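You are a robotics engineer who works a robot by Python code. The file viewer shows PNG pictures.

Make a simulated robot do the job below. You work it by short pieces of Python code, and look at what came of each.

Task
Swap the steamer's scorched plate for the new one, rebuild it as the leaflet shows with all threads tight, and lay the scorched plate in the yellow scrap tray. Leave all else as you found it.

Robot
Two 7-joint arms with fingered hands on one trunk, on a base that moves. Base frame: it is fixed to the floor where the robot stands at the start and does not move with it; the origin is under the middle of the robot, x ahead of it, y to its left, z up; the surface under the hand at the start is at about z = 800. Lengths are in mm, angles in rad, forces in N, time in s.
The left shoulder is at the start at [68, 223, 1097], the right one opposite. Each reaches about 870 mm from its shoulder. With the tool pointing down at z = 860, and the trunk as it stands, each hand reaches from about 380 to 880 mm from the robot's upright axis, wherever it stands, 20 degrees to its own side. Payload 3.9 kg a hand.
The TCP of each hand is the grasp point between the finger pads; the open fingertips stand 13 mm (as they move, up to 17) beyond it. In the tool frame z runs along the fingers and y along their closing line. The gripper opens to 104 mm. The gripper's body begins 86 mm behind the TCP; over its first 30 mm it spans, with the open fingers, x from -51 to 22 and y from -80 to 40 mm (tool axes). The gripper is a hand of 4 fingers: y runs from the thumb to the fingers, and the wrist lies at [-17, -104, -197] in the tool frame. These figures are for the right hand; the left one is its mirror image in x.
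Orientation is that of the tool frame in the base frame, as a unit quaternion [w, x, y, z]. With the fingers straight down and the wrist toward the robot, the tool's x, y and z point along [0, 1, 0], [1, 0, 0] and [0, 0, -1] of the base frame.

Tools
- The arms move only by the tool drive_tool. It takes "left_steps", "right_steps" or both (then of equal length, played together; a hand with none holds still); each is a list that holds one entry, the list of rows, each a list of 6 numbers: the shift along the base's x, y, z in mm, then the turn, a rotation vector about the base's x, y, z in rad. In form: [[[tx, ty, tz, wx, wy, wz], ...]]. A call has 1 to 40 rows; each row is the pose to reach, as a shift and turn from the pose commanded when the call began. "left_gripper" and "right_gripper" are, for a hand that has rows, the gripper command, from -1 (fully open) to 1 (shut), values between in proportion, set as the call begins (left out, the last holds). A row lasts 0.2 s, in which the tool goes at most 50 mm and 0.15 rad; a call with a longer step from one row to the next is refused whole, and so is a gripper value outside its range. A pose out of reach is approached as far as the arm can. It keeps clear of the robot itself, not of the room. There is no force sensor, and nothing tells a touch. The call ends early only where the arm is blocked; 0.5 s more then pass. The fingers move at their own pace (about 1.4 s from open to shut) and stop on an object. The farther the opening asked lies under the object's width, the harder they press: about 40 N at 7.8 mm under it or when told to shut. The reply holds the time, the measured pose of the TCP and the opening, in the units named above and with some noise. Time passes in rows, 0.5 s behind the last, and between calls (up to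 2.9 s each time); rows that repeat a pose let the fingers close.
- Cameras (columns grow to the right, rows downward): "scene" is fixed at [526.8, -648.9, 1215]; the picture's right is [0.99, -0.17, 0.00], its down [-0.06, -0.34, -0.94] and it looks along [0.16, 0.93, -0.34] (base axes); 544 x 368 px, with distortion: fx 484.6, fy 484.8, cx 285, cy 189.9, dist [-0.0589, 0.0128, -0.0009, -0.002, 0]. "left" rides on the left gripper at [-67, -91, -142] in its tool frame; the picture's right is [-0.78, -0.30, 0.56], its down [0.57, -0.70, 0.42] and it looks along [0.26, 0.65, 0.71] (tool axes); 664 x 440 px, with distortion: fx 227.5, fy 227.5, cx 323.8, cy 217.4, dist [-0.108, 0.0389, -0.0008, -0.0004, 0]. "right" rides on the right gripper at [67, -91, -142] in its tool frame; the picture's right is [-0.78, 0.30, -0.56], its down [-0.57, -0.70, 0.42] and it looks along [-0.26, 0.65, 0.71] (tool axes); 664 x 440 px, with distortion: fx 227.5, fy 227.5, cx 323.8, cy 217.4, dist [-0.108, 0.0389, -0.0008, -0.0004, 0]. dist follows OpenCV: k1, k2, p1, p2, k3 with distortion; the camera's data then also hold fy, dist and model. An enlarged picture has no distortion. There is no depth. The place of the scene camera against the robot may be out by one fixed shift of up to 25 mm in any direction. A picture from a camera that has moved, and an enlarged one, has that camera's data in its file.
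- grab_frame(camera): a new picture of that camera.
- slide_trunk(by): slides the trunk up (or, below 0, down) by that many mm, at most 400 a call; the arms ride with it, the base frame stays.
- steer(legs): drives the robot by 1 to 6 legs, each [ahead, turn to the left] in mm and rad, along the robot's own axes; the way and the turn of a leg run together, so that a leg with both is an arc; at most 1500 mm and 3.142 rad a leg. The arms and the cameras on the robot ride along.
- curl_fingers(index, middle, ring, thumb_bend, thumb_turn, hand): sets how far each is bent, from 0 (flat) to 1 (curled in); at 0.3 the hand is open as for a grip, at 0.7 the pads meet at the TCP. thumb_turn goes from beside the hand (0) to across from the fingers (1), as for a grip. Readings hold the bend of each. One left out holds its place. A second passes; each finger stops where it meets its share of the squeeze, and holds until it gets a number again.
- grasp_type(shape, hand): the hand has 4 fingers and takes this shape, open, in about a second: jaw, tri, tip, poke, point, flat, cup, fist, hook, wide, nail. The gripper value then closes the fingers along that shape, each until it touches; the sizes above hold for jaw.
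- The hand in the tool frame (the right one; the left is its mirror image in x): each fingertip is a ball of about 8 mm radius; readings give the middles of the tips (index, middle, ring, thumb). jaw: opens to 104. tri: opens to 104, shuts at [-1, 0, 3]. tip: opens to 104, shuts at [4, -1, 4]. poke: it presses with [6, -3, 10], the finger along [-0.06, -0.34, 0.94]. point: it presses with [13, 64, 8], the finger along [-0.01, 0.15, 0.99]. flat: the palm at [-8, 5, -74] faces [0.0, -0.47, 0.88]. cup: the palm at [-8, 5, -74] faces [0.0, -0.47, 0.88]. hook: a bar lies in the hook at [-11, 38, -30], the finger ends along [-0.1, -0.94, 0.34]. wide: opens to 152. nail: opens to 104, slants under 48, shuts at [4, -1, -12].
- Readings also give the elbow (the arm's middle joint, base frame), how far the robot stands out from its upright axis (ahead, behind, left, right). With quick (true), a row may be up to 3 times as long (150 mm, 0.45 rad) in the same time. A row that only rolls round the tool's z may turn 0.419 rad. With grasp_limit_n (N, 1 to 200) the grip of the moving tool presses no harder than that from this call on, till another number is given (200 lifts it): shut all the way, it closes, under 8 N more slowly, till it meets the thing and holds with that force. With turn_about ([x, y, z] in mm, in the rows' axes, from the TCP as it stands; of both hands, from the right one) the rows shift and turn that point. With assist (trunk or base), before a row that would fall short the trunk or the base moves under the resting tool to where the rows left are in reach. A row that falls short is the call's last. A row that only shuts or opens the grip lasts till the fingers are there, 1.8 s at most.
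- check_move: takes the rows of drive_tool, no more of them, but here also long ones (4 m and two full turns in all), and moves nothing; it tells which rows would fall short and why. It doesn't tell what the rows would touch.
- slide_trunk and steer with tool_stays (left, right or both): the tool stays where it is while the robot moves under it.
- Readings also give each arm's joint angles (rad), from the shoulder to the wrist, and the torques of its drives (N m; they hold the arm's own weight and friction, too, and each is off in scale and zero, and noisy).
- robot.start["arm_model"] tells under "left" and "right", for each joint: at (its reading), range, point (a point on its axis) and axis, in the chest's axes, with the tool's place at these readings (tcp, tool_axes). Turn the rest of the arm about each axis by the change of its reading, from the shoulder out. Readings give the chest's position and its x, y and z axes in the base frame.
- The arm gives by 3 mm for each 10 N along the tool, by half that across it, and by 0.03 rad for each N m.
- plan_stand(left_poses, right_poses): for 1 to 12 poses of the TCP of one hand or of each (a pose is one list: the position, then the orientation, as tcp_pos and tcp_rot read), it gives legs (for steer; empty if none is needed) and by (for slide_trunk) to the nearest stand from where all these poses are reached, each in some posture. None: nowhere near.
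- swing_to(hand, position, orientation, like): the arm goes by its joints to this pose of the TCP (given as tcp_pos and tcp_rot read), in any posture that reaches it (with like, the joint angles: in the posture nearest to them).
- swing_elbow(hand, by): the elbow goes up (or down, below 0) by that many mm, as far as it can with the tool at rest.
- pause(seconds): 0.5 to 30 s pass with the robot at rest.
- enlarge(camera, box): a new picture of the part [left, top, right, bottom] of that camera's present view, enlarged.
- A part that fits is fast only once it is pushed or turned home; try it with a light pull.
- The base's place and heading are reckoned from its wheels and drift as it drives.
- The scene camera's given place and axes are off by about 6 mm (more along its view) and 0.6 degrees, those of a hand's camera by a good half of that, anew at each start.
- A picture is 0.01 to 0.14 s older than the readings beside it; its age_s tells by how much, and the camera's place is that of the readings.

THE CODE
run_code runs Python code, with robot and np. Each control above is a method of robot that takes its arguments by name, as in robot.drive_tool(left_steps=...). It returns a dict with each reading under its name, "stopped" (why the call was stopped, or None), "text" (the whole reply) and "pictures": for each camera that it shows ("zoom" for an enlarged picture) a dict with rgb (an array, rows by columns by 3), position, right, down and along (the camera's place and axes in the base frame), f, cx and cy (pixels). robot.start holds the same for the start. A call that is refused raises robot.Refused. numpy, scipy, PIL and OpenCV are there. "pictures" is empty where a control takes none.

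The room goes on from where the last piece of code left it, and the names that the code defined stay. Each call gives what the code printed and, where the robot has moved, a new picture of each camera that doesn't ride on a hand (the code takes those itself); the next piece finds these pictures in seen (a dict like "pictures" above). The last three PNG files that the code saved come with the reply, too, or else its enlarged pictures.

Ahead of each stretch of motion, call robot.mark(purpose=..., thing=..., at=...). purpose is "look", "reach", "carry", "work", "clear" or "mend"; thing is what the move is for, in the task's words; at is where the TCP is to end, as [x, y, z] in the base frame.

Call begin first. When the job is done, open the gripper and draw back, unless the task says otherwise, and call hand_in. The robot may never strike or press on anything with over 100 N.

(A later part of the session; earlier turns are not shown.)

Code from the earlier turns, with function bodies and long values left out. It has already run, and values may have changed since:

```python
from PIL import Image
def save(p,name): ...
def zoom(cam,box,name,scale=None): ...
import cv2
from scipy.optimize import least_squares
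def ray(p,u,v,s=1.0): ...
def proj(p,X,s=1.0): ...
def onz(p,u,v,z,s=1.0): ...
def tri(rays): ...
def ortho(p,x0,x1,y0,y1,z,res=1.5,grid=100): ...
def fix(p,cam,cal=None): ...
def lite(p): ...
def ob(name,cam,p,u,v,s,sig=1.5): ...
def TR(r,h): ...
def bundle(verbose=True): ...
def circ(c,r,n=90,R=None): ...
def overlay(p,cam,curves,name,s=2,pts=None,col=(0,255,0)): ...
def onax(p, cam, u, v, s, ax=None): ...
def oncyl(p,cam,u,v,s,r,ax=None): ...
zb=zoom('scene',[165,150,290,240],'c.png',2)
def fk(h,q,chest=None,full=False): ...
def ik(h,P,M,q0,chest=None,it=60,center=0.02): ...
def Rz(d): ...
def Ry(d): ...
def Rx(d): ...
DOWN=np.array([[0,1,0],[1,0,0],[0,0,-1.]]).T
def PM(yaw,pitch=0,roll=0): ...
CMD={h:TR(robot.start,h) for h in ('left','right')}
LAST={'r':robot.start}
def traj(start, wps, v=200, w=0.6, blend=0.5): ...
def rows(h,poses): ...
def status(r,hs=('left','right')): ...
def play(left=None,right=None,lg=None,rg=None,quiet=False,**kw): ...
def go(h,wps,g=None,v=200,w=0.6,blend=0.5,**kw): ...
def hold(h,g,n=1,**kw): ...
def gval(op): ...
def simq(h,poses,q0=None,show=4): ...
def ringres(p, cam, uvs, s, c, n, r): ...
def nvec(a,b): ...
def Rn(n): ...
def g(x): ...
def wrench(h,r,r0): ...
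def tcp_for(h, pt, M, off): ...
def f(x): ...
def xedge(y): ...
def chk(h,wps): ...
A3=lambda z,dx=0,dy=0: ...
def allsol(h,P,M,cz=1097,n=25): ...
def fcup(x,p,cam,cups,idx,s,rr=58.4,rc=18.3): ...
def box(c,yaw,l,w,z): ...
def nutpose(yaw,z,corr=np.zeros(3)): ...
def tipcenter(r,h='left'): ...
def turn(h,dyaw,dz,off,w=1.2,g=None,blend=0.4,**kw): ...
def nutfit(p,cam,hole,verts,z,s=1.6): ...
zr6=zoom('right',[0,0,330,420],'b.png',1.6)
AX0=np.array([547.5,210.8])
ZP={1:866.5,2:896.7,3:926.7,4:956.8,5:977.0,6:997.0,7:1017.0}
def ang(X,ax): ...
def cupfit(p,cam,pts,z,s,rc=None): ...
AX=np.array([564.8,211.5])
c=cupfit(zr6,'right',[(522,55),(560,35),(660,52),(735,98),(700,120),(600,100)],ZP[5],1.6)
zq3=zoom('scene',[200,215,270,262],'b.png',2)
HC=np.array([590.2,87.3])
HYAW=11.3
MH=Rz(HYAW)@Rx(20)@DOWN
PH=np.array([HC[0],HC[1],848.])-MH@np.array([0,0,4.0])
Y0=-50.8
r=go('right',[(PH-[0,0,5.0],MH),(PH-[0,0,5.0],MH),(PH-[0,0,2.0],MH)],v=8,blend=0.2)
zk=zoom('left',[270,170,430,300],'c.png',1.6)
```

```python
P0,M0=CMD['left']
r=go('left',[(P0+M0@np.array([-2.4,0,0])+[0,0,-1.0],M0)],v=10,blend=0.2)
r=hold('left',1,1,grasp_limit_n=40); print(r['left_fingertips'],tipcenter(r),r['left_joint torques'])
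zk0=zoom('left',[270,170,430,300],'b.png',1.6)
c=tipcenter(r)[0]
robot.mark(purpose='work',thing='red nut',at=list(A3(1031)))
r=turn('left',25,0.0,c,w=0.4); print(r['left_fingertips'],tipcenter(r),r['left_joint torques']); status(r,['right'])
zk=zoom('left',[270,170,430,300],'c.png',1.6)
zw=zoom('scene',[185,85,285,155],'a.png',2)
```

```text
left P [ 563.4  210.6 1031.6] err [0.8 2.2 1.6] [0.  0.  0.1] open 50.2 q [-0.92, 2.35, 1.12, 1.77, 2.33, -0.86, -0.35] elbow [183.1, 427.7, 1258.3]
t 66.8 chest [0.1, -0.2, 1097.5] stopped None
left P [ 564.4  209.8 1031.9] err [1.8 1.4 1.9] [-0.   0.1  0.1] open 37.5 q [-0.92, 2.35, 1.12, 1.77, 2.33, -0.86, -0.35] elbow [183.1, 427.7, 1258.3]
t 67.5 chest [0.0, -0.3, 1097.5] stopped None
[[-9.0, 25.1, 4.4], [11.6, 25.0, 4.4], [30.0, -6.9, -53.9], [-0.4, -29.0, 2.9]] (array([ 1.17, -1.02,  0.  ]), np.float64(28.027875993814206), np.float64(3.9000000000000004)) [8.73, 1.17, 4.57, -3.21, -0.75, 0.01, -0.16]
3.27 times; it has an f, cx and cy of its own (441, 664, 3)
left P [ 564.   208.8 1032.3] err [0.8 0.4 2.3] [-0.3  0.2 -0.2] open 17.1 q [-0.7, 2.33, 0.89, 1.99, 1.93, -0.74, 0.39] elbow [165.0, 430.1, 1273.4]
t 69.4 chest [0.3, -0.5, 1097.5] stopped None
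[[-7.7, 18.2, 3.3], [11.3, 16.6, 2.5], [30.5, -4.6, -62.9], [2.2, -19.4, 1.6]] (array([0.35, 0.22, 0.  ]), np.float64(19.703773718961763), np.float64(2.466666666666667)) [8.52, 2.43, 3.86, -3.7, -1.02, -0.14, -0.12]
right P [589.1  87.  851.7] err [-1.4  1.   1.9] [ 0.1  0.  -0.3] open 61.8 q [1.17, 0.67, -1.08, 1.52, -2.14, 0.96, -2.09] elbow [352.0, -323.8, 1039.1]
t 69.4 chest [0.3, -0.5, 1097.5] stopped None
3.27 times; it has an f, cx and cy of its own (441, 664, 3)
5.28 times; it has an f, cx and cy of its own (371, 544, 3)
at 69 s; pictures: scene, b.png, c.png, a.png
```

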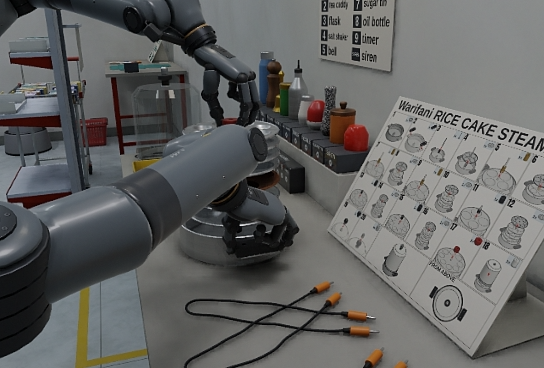

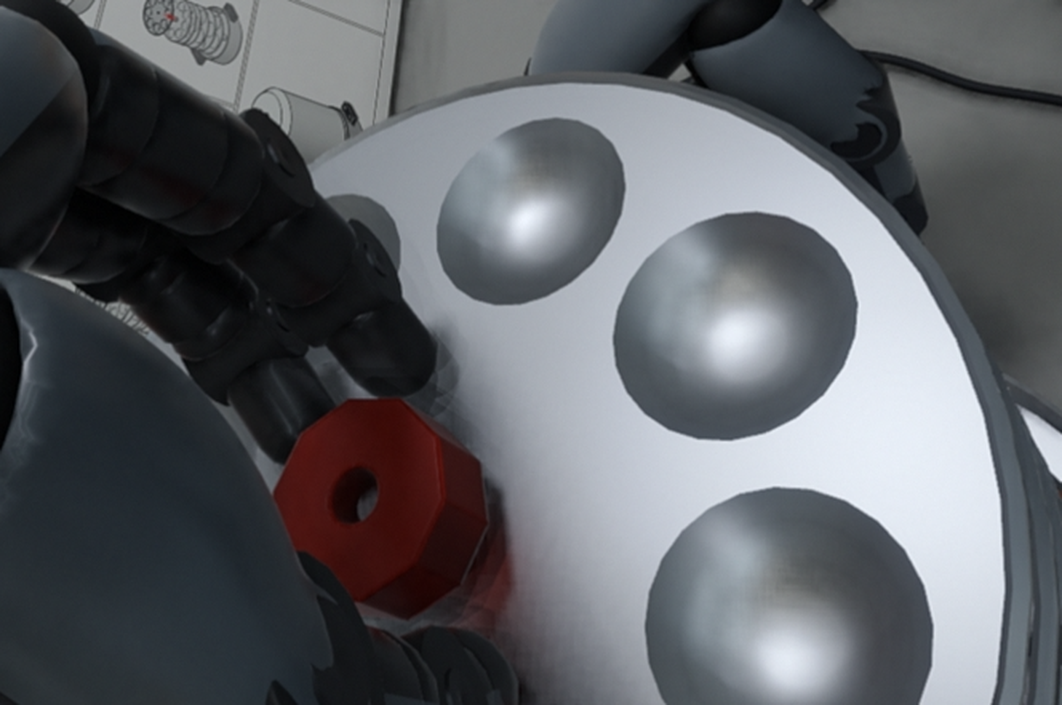

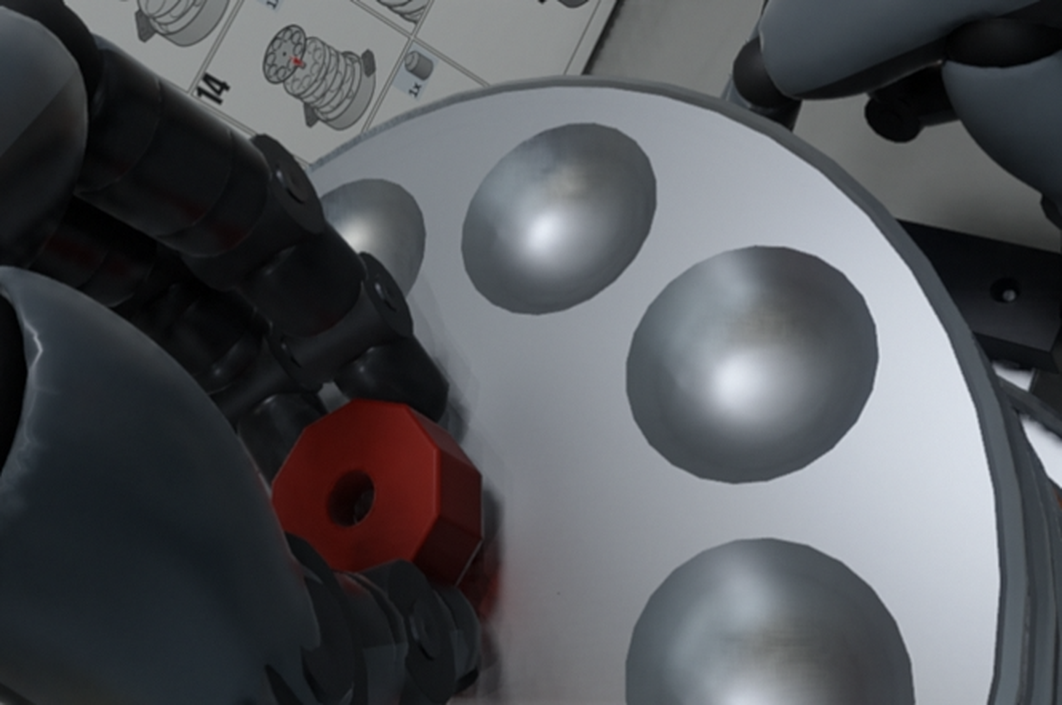

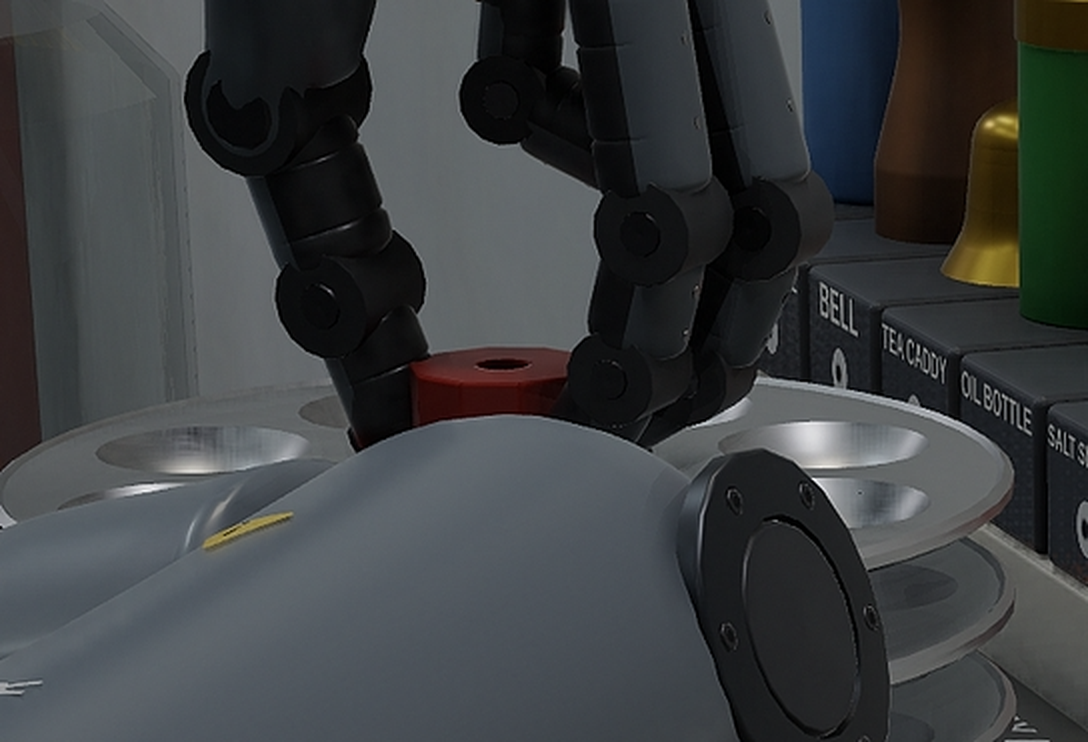

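```python
print(nutfit(zk,'left',(350,497),[(354,400),(406,405),(437,450),(436,513),(272,496),(304,431)],1038.0))
cups=[[(462,245),(495,165),(580,124),(640,145),(657,195),(620,275),(540,314),(480,293)],[(627,375),(665,285),(760,246),(845,275),(878,355),(835,445),(740,483),(655,445)],[(627,665),(665,575),(765,538),(870,580),(913,680)]]
print([np.mean([onz(fix(zk,'left'),*uv,1018,1.6) for uv in pts],0) for pts in cups])
res=least_squares(lambda x:fcup(x,zk,'left',cups,[0,-1,-2],1.6),[565,210,1018,-75]); print(res.x,res.fun.std())
print(nutfit(zk0,'left',(354,494),[(349,400),(403,399),(439,438),(445,500),(274,497),(299,435)],1038.0))
cups=[[(437,235),(470,158),(550,118),(608,138),(625,185),(590,265),(510,305),(455,283)],[(613,340),(650,252),(750,212),(825,240),(857,310),(815,400),(720,440),(645,405)],[(646,625),(685,528),(785,487),(890,530),(933,630)]]
res=least_squares(lambda x:fcup(x,zk0,'left',cups,[0,-1,-2],1.6),[565,210,1018,-94]); print(res.x,res.fun.std())
```

```text
(array([ 566.99,  211.72, 1038.  ]), np.float64(-11.049656256172314), np.float64(15.6495130398448))
[array([ 580.45,  156.18, 1018.  ]), array([ 536.77,  162.45, 1018.  ]), array([ 515.69,  190.1 , 1018.  ])]
[ 567.53  212.29 1017.21  -75.7 ] 0.2044650130058053
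(array([ 566.68,  210.23, 1038.  ]), np.float64(5.408237143886306), np.float64(15.976835691570647))
[ 566.55  210.6  1018.28  -94.02] 0.2244749782674421
at 69 s; pictures: none, as the robot has not moved
```

```python
robot.mark(purpose='mend',thing='steamer rod (screw it back tight)',at=list(A3(1031)))
c=tipcenter(LAST['r'])[0]
r=turn('left',-50,0.0,c+[0.5,-0.5,0],w=0.6); print(r['left_fingertips'],tipcenter(r),r['left_joint torques']); status(r,['right'])
zk=zoom('left',[270,170,430,300],'c.png',1.6)
zw=zoom('scene',[185,85,285,155],'a.png',2)
```

```text
left P [ 563.2  209.2 1031.1] err [0.6 0.4 1.1] [-0.3 -0.2 -0.2] open 9.2 q [-1.09, 2.46, 1.27, 1.5, 2.6, -1.13, -0.94] elbow [217.1, 411.7, 1246.1]
t 71.7 chest [0.4, -0.0, 1097.5] stopped None
[[-8.2, 13.5, 3.6], [10.6, 12.1, 4.3], [30.5, -4.6, -62.9], [3.1, -15.7, 2.7]] (array([ 0.25, -0.02,  0.  ]), np.float64(15.93949043542974), np.float64(3.5333333333333337)) [10.66, 0.37, 4.44, -2.44, -0.37, -0.24, -0.11]
right P [589.3  87.2 851.6] err [-1.2  1.2  1.8] [ 0.1  0.  -0.3] open 61.8 q [1.17, 0.67, -1.08, 1.52, -2.14, 0.96, -2.09] elbow [352.0, -323.8, 1039.1]
t 71.7 chest [0.4, -0.0, 1097.5] stopped None
3.27 times; it has an f, cx and cy of its own (441, 664, 3)
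5.28 times; it has an f, cx and cy of its own (371, 544, 3)
at 72 s; pictures: scene, c.png, a.png
```

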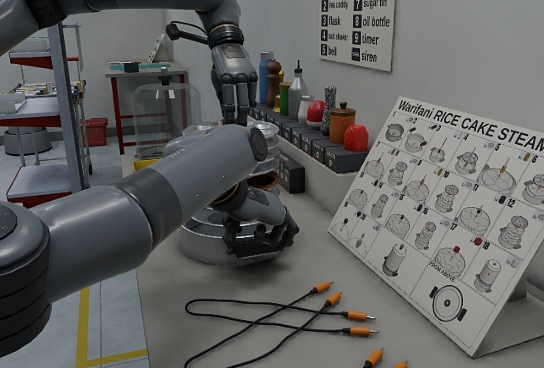

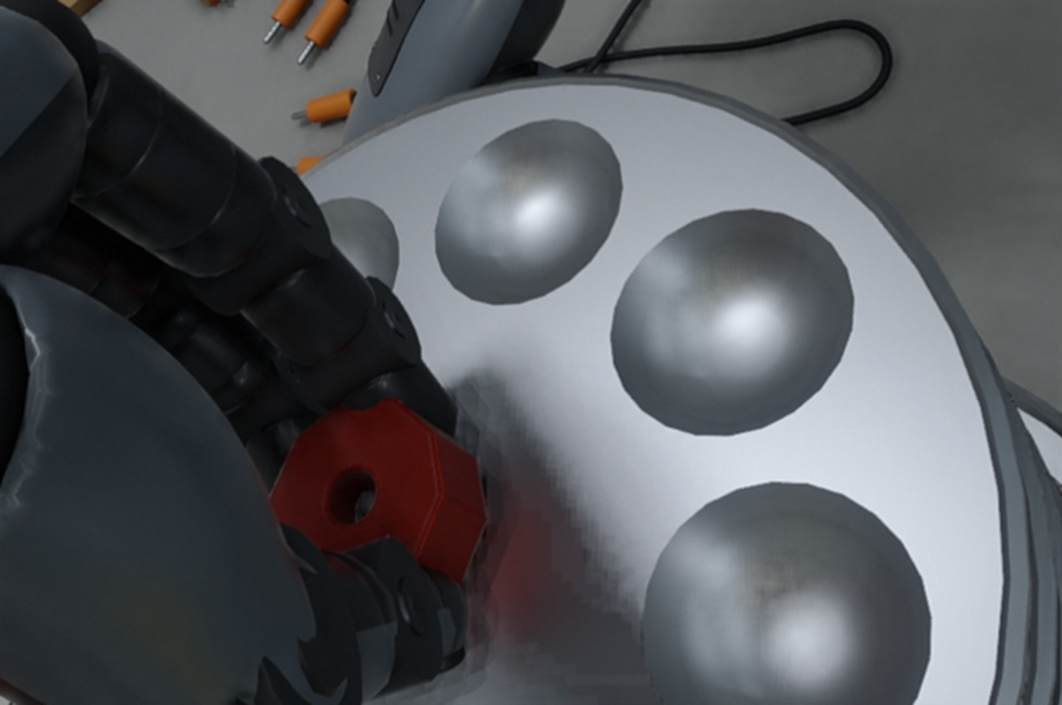

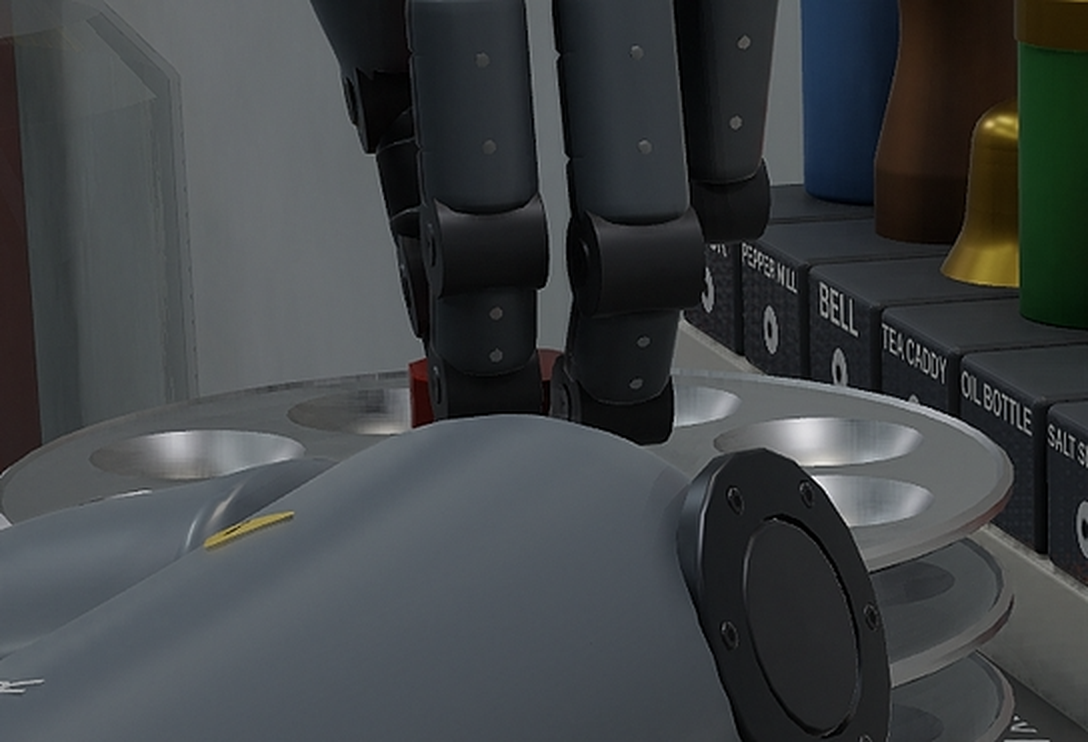

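```python
zk2=zoom('left',[285,215,385,290],'a.png',1.6)
print(LAST['r']['left_bend'])
cups=[[(435,235),(470,158),(550,120),(606,140),(623,185),(588,265),(505,304),(452,281)],[(611,337),(648,250),(750,209),(823,237),(854,305),(812,397),(717,436),(643,402)],[(643,620),(683,523),(785,482),(888,526),(931,625)]]
res=least_squares(lambda x:fcup(x,zk,'left',cups,[0,-1,-2],1.6),[565,210,1018,-120]); print(res.x,res.fun.std())
print(nutfit(zk,'left',(351,495),[(397,400),(432,434),(440,498),(272,497),(297,436)],1037.5))
```

```text
5.76 times; it has an f, cx and cy of its own (441, 664, 3)
[0.65, 0.67, 1.0, 0.63, 1.0]
[ 566.74  208.7  1015.75 -118.86] 0.25535949457057666
(array([ 565.86,  209.7 , 1037.5 ]), np.float64(17.52017309231018), np.float64(15.659382801080373))
at 72 s; pictures: a.png
```

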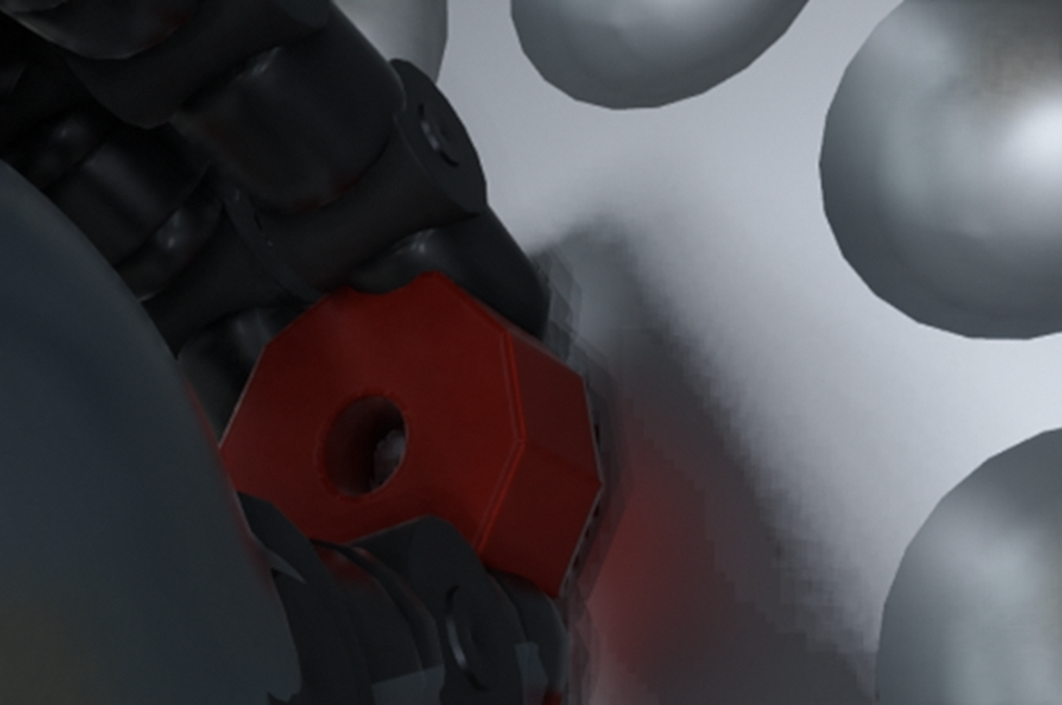

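```python
AX=np.array([564.3,209.5]); offx=np.array([1.0,-0.3,0]); EL=np.array([0.8,0.8,1.3])
def shut(h,f,n=5,**kw):
    r=hold(h,1,n,grasp_limit_n=f,quiet=True); print('shut',h,r[h+'_opening'],r[h+'_fingertips'],'t',r['clock']); return r
r=hold('left',gval(44),2,quiet=True); print(r['left_opening'])
r=go('left',[nutpose(-40,1034.0,-EL),nutpose(-0.5,1034.0,-EL)],v=60,w=0.7)
zk0=zoom('left',[270,170,430,300],'b.png',1.6)
r=shut('left',22,4); c=tipcenter(r); print(c,r['left_joint torques'])
r=turn('left',-50,-0.3,c[0]*0.5+offx*0.5,w=0.6); print(r['left_fingertips'],tipcenter(r),r['left_joint torques']); status(r,['right'])
zk=zoom('left',[270,170,430,300],'c.png',1.6)
zw=zoom('scene',[185,85,285,155],'a.png',2)
```

```text
29.5
left P [ 565.2  208.3 1031.9] err [ 1.4  0.6 -0.8] [0.  0.  0.2] open 44.4 q [-0.56, 2.42, 0.74, 2.09, 1.63, -0.82, 1.09] elbow [168.9, 410.2, 1293.2]
t 76.9 chest [0.0, 0.4, 1097.4] stopped None
3.27 times; it has an f, cx and cy of its own (441, 664, 3)
shut left 22.3 [[-8.1, 17.0, 4.6], [11.4, 16.7, 3.8], [30.6, -7.4, -60.7], [0.0, -21.6, 2.3]] t 79.0
(array([ 1.37, -1.16,  0.  ]), np.float64(20.4840234781228), np.float64(3.5666666666666664)) [9.42, 2.14, 4.57, -4.42, -1.4, -0.11, -0.12]
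left P [ 561.8  206.3 1033.7] err [-0.8 -1.3  1.3] [-0.3  0.  -0.2] open 12.9 q [-0.88, 2.35, 1.08, 1.78, 2.35, -0.84, -0.35] elbow [185.0, 427.8, 1262.7]
t 81.7 chest [-0.2, -0.6, 1097.9] stopped None
[[-7.5, 12.9, 4.1], [11.2, 13.4, 3.5], [29.8, -4.4, -64.8], [-3.0, -15.7, 2.1]] (array([ 2.21, -0.23,  0.  ]), np.float64(16.326240321759002), np.float64(3.233333333333333)) [8.95, -0.02, 4.06, -4.51, -1.9, 0.28, -0.25]
right P [588.7  86.3 850.9] err [-1.8  0.3  1.1] [ 0.1 -0.1 -0.1] open 61.6 q [1.17, 0.66, -1.08, 1.52, -2.14, 0.96, -2.09] elbow [353.2, -322.0, 1040.6]
t 81.7 chest [-0.2, -0.6, 1097.9] stopped None
3.27 times; it has an f, cx and cy of its own (441, 664, 3)
5.28 times; it has an f, cx and cy of its own (371, 544, 3)
at 82 s; pictures: scene, b.png, c.png, a.png
```

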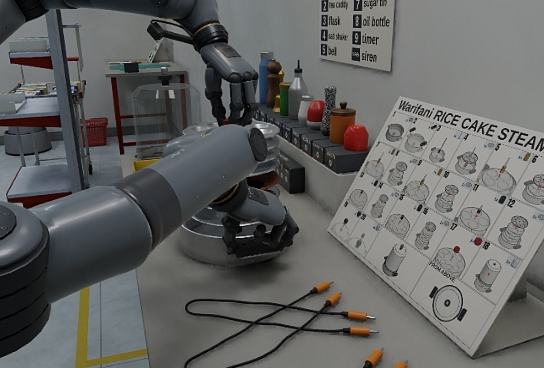

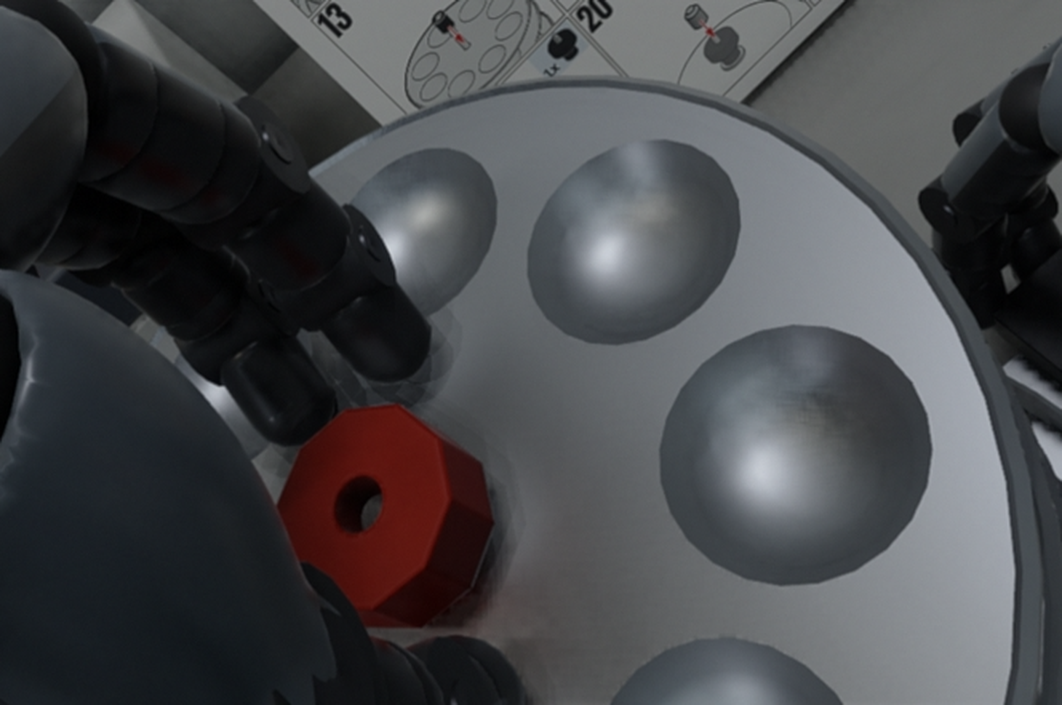

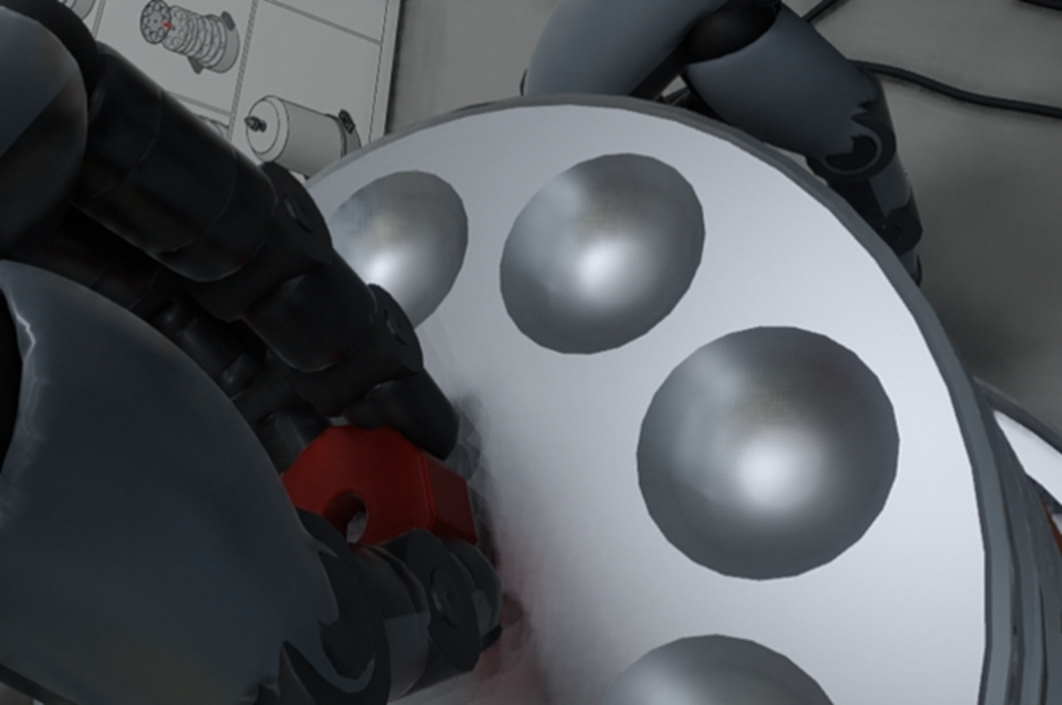

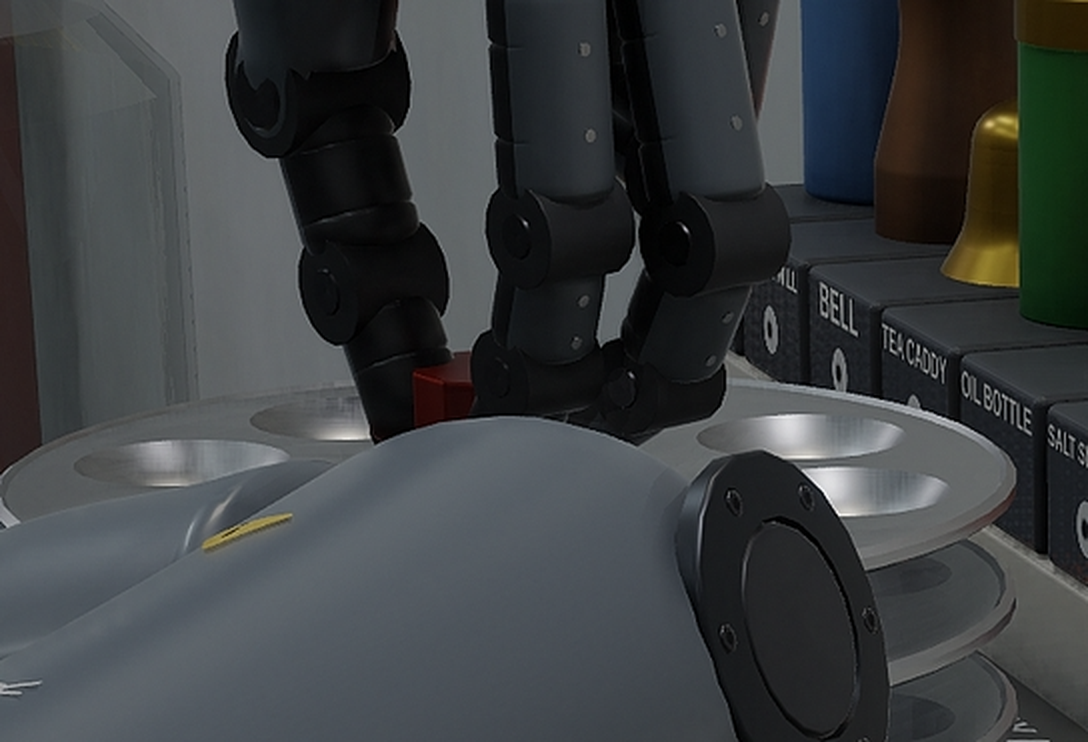

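```python
cups=[[(528,265),(565,180),(655,140),(718,162),(740,215),(700,305),(615,345),(550,322)],[(660,455),(698,368),(800,325),(895,365),(932,455),(885,548),(785,585),(695,548)]]
res=least_squares(lambda x:fcup(x,zk0,'left',cups,[0,-1],1.6),[565,210,1018,-60]); print('before',res.x,res.fun.std())
print(nutfit(zk0,'left',(358,504),[(344,411),(398,406),(440,443),(449,502),(277,512),(297,445)],1037.5))
cups=[[(500,275),(535,192),(625,153),(685,175),(705,228),(668,315),(585,354),(522,332)],[(638,455),(675,368),(775,326),(865,362),(899,445),(855,540),(760,579),(670,542)]]
res=least_squares(lambda x:fcup(x,zk,'left',cups,[0,-1],1.6),[565,210,1018,-110]); print('after',res.x,res.fun.std())
print(nutfit(zk,'left',(344,517),[(332,428),(385,427),(423,455),(432,512),(282,474)],1037.5))
zq=zoom('scene',[195,190,315,280],'a.png',2)
```

```text
before [ 565.61  211.49 1018.18  -64.02] 0.1287053181789731
(array([ 565.94,  211.  , 1037.5 ]), np.float64(-11.922908356486095), np.float64(15.975698797063336))
after [ 566.97  210.91 1018.52 -111.1 ] 0.15150752245070825
(array([ 566.88,  209.81, 1037.5 ]), np.float64(11.091601862551572), np.float64(15.331031877776443))
4.11 times; it has an f, cx and cy of its own (371, 544, 3)
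at 82 s; pictures: a.png
```

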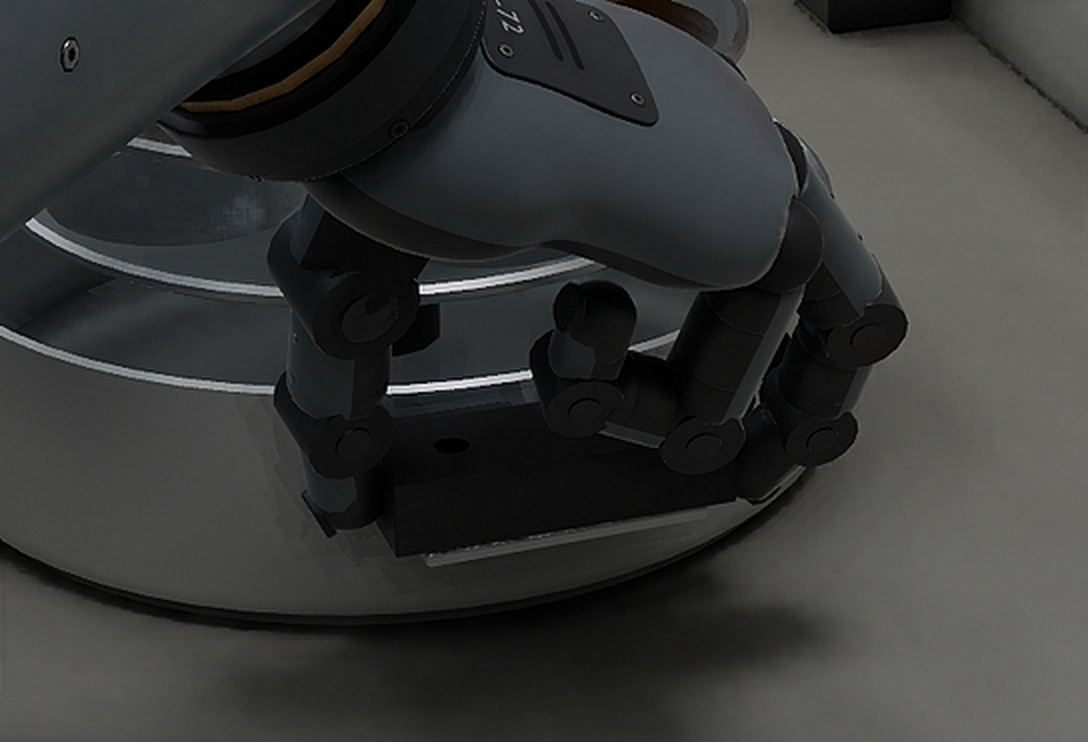

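```python
zq4=zoom('scene',[200,215,270,262],'b.png',2)
def crop(p,box,sc,gain=1.0,gam=1.0):
    a=p['rgb'][box[1]:box[3],box[0]:box[2]].astype(float)/255; a=np.clip((a*gain)**gam,0,1)*255
    return cv2.resize(a.astype(np.uint8),None,fx=sc,fy=sc,interpolation=cv2.INTER_CUBIC)
a=crop(zq3,(250,60,400,200),3.5,2.5,0.8); b=crop(zq4,(250,60,400,200),3.5,2.5,0.8)
Image.fromarray(np.concatenate([a,b],1)).save('a.png')
zr7=zoom('right',[60,200,300,400],'c.png',1.6)
```

```text
7.76 times; it has an f, cx and cy of its own (371, 544, 3)
2.04 times; it has an f, cx and cy of its own (441, 664, 3)
at 82 s; pictures: b.png, a.png, c.png
```

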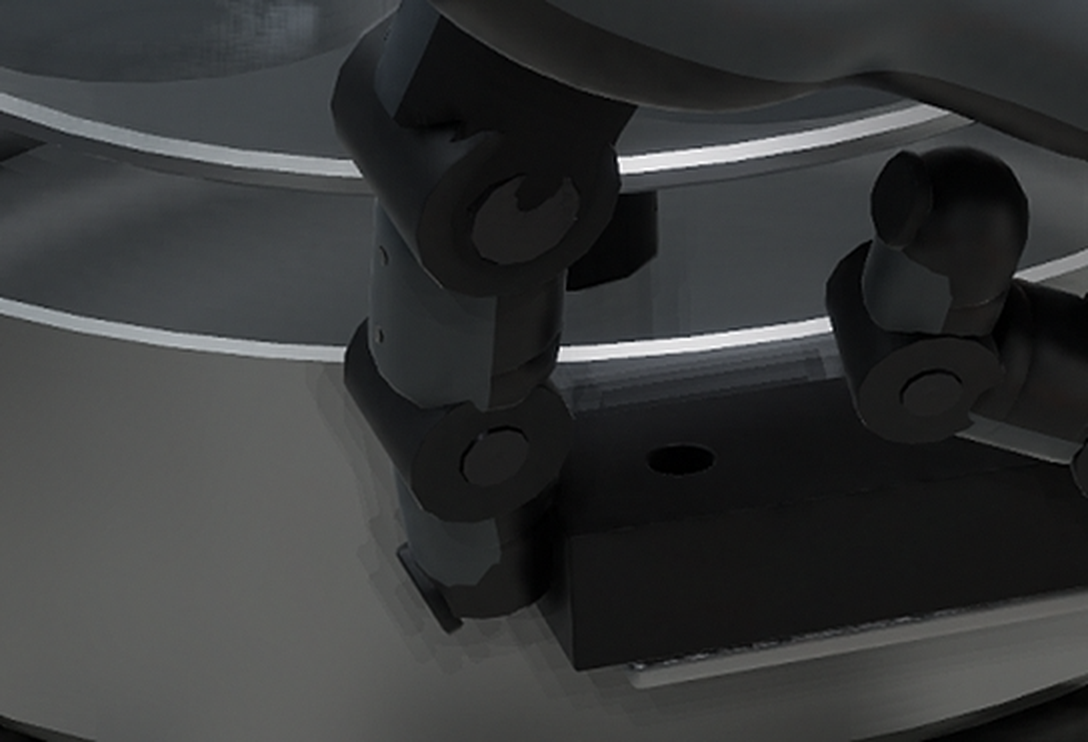

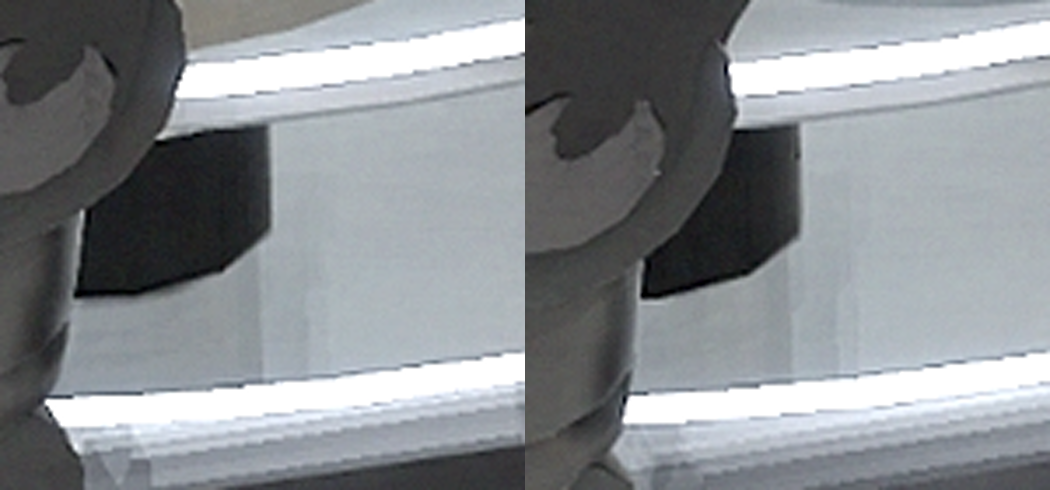

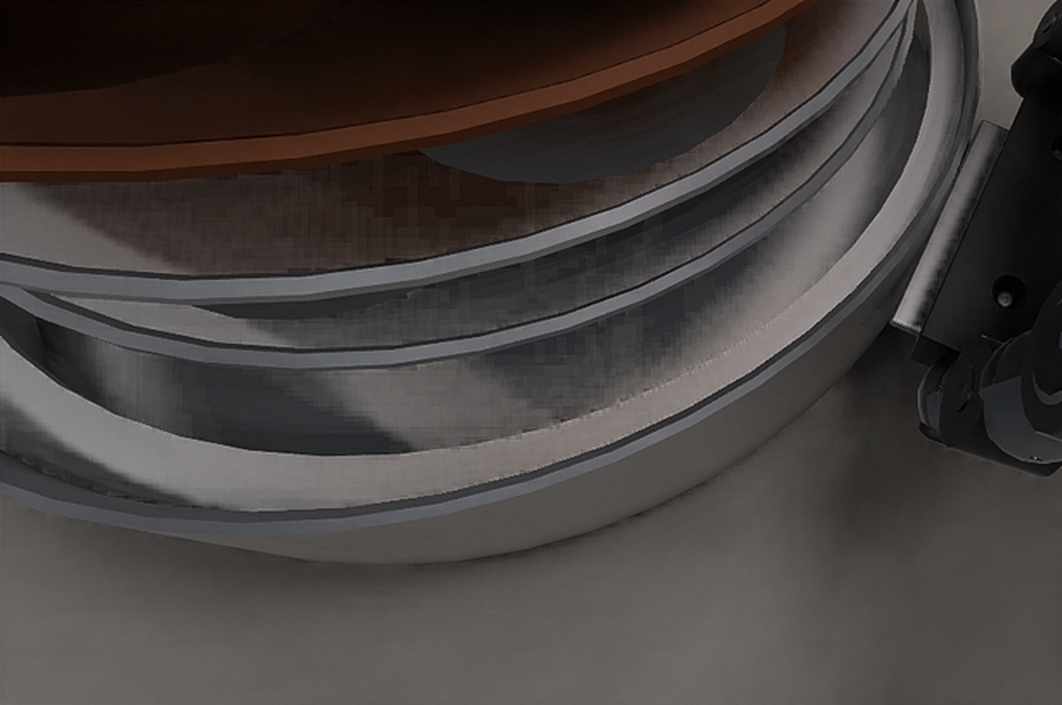

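```python
AX=np.array([564.8,209.8]); EL=np.array([0.3,0.0,0.6]); offx=np.array([1.2,-0.3,0])
def stroke(y0,y1,z0,z1,g=None,w=0.9,**kw):
    n=max(2,int(abs(y1-y0)/10))
    return go('left',[nutpose(y0+(y1-y0)*k/n,z0+(z1-z0)*k/n,-EL) for k in range(1,n+1)],g=g,v=60,w=w,blend=0.4,**kw)
robot.mark(purpose='work',thing='red nut',at=list(A3(1035)))
r=stroke(-50.5,42,1034.0,1035.5,g=gval(20),grasp_limit_n=40); print(r['left_fingertips'],tipcenter(r),r['left_joint torques'])
zk=zoom('left',[270,170,430,300],'c.png',1.6)
zw=zoom('scene',[185,85,285,155],'a.png',2)
```

```text
left P [ 566.7  209.4 1034.9] err [1.2 0.3 0. ] [ 0.1 -0.4  0.1] open 20.6 q [-0.81, 2.56, 1.04, 1.99, 1.54, -1.36, 1.84] elbow [213.9, 380.5, 1288.1]
t 84.4 chest [0.3, -0.9, 1097.3] stopped None
[[-8.6, 14.0, 4.0], [10.4, 18.3, 4.0], [30.1, -4.8, -62.9], [-1.4, -20.8, 3.8]] (array([ 4.86, -1.36,  0.  ]), np.float64(20.424397290985354), np.float64(3.9333333333333336)) [11.9, -1.52, 4.45, -5.42, -2.77, -0.6, 0.0]
3.27 times; it has an f, cx and cy of its own (441, 664, 3)
5.28 times; it has an f, cx and cy of its own (371, 544, 3)
at 84 s; pictures: scene, c.png, a.png
```

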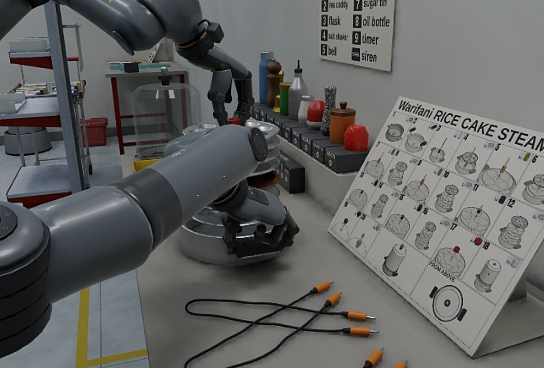

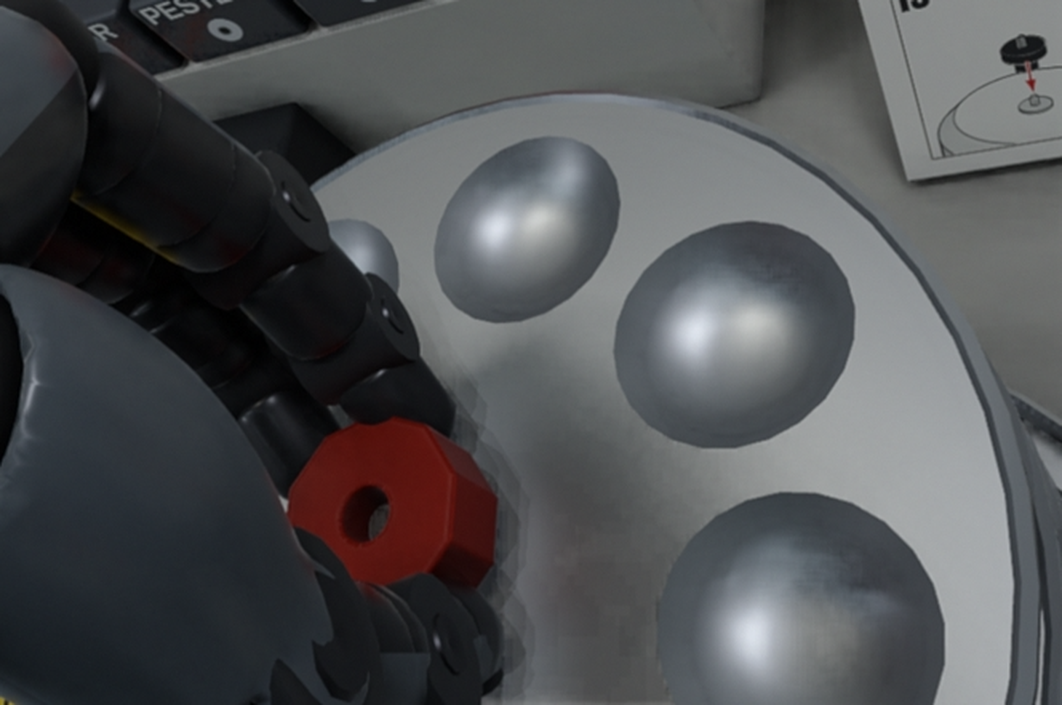

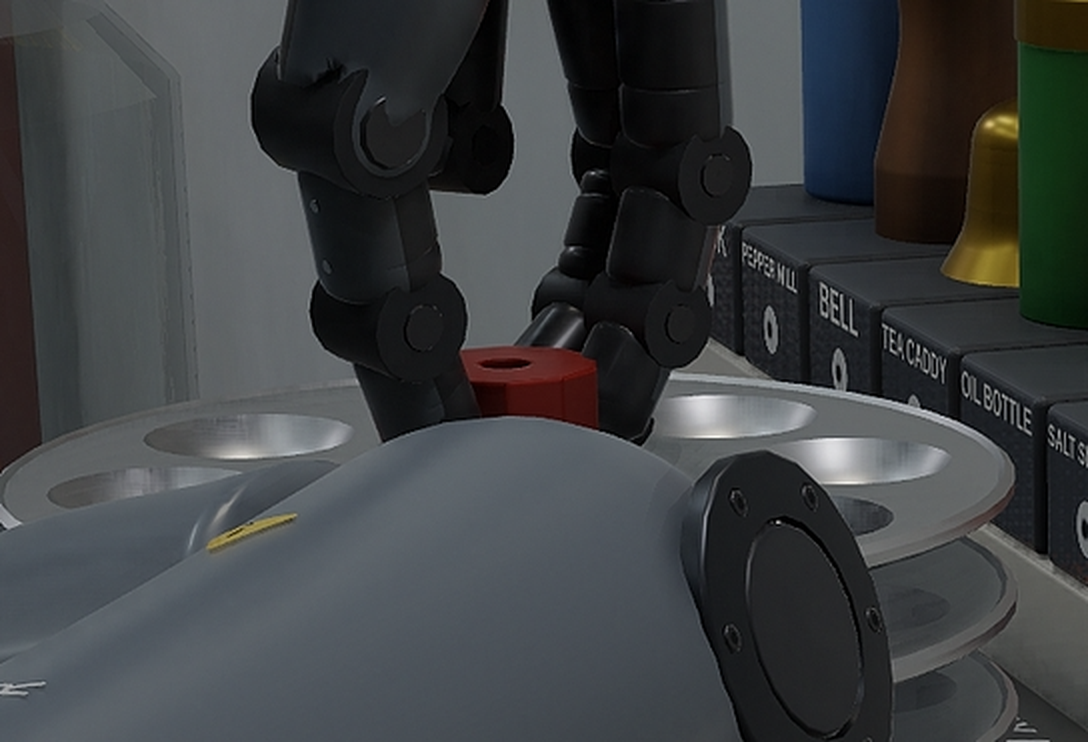

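```python
cups=[[(435,255),(468,175),(552,137),(603,155),(620,205),(585,283),(503,323),(452,300)],[(614,350),(652,260),(752,221),(825,248),(855,318),(815,408),(720,448),(645,415)],[(658,630),(698,532),(795,492),(900,538),(944,635)]]
res=least_squares(lambda x:fcup(x,zk,'left',cups,[0,-1,-2],1.6),[565,210,1018,-5]); print(res.x,res.fun.std())
print(nutfit(zk,'left',(365,513),[(356,421),(407,419),(445,453),(452,514),(287,510),(309,455)],1038))
zq5=zoom('scene',[200,215,270,262],'b.png',2)
Image.fromarray(np.concatenate([crop(z,(250,60,400,200),3.5,2.5,0.8) for z in (zq4,zq5)],1)).save('a.png')
zr7=zoom('right',[0,0,330,420],'c.png',1.6)
```

```text
[ 564.03  214.2  1016.86    1.14] 0.19144758900627443
(array([ 564.3,  212.7, 1038. ]), np.float64(-7.57056606974795), np.float64(15.394532282045708))
7.76 times; it has an f, cx and cy of its own (371, 544, 3)
0.97 times; it has an f, cx and cy of its own (441, 664, 3)
at 84 s; pictures: b.png, a.png, c.png
```

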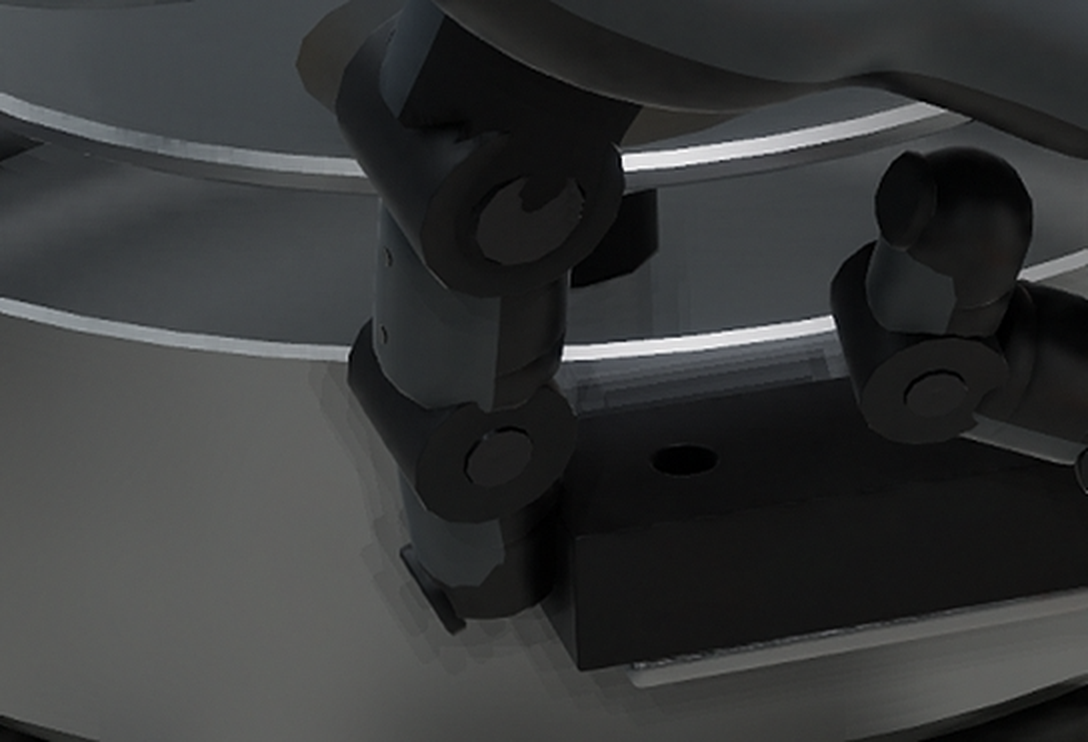

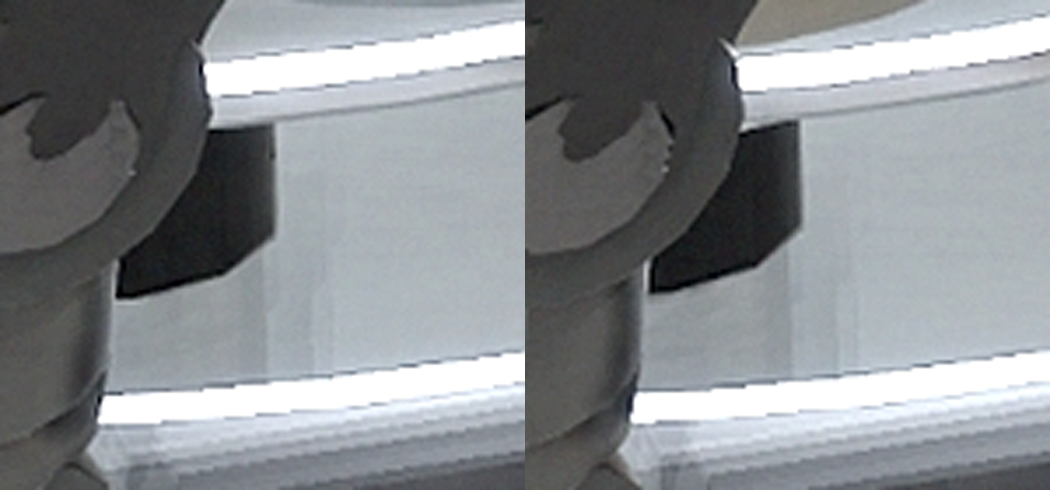

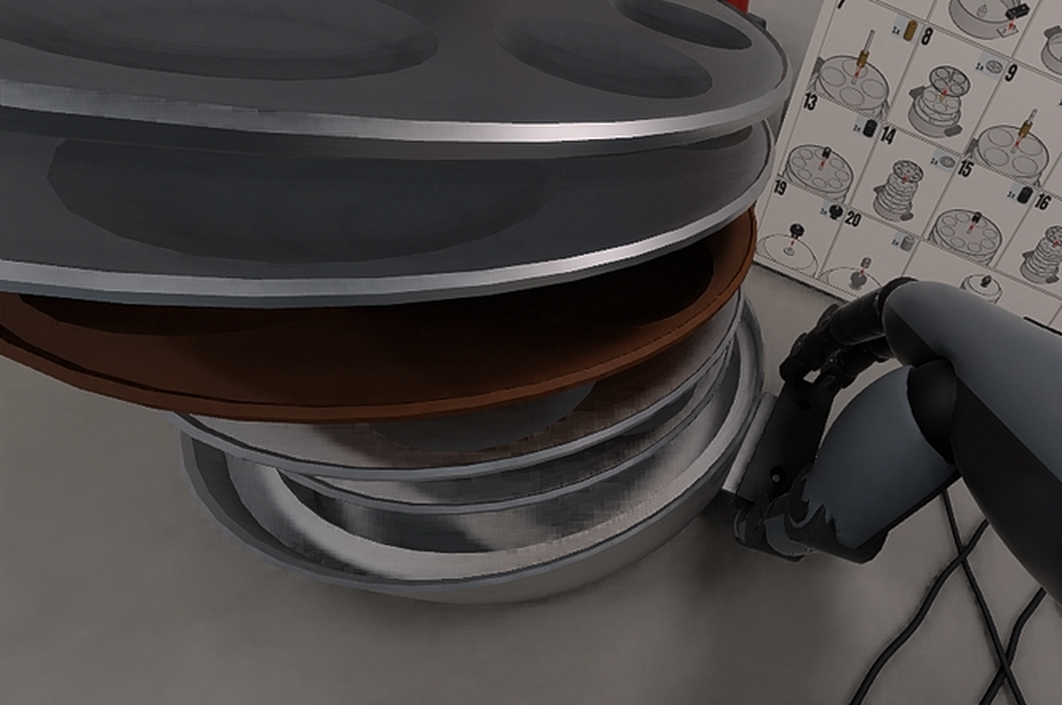

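```python
def strokeposes(y0,y1,z0,z1,w,dwell):
    n=max(2,int(abs(y1-y0)/10))
    return [CMD['left']]*dwell+traj(CMD['left'],[nutpose(y0+(y1-y0)*k/n,z0+(z1-z0)*k/n,-EL) for k in range(1,n+1)],v=60,w=w,blend=0.4)
AX=np.array([564.8,210.3])
def cycle(ya,yb,yc,z0,z1,op=20,lim=40):
    r=play(left=strokeposes(ya,yb,z0,z0,1.2,3),lg=gval(42),quiet=True)
    r=play(left=strokeposes(yb,yc,z0,z1,1.0,2),lg=gval(op),grasp_limit_n=lim); print(r['left_fingertips'],tipcenter(r),r['left_joint torques']); return r
r=cycle(42,-79,42,1035.5,1036.3)
zk=zoom('left',[270,170,430,300],'c.png',1.6)
zw=zoom('scene',[185,85,285,155],'b.png',2)
zq6=robot.enlarge(camera='scene',box=[200,215,270,262])['pictures']['zoom']
Image.fromarray(np.concatenate([crop(z,(250,60,400,200),3.5,2.5,0.8) for z in (zq5,zq6)],1)).save('a.png')
```

```text
left P [ 565.5  209.5 1035.2] err [-0.  -0.1 -0.5] [-0.1 -0.3 -0. ] open 23.6 q [-0.8, 2.56, 1.04, 1.99, 1.55, -1.35, 1.84] elbow [211.0, 380.2, 1290.6]
t 92.8 chest [-0.3, 0.8, 1098.5] stopped None
[[-7.7, 18.7, 3.9], [11.4, 17.0, 3.2], [29.7, -4.9, -65.6], [-0.5, -20.4, 3.0]] (array([ 0.26, -0.05,  0.  ]), np.float64(20.36638809621702), np.float64(3.3666666666666667)) [11.5, -1.63, 4.6, -6.39, -3.25, -0.33, 0.07]
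3.27 times; it has an f, cx and cy of its own (441, 664, 3)
5.28 times; it has an f, cx and cy of its own (371, 544, 3)
at 93 s; pictures: scene, c.png, b.png, a.png
```

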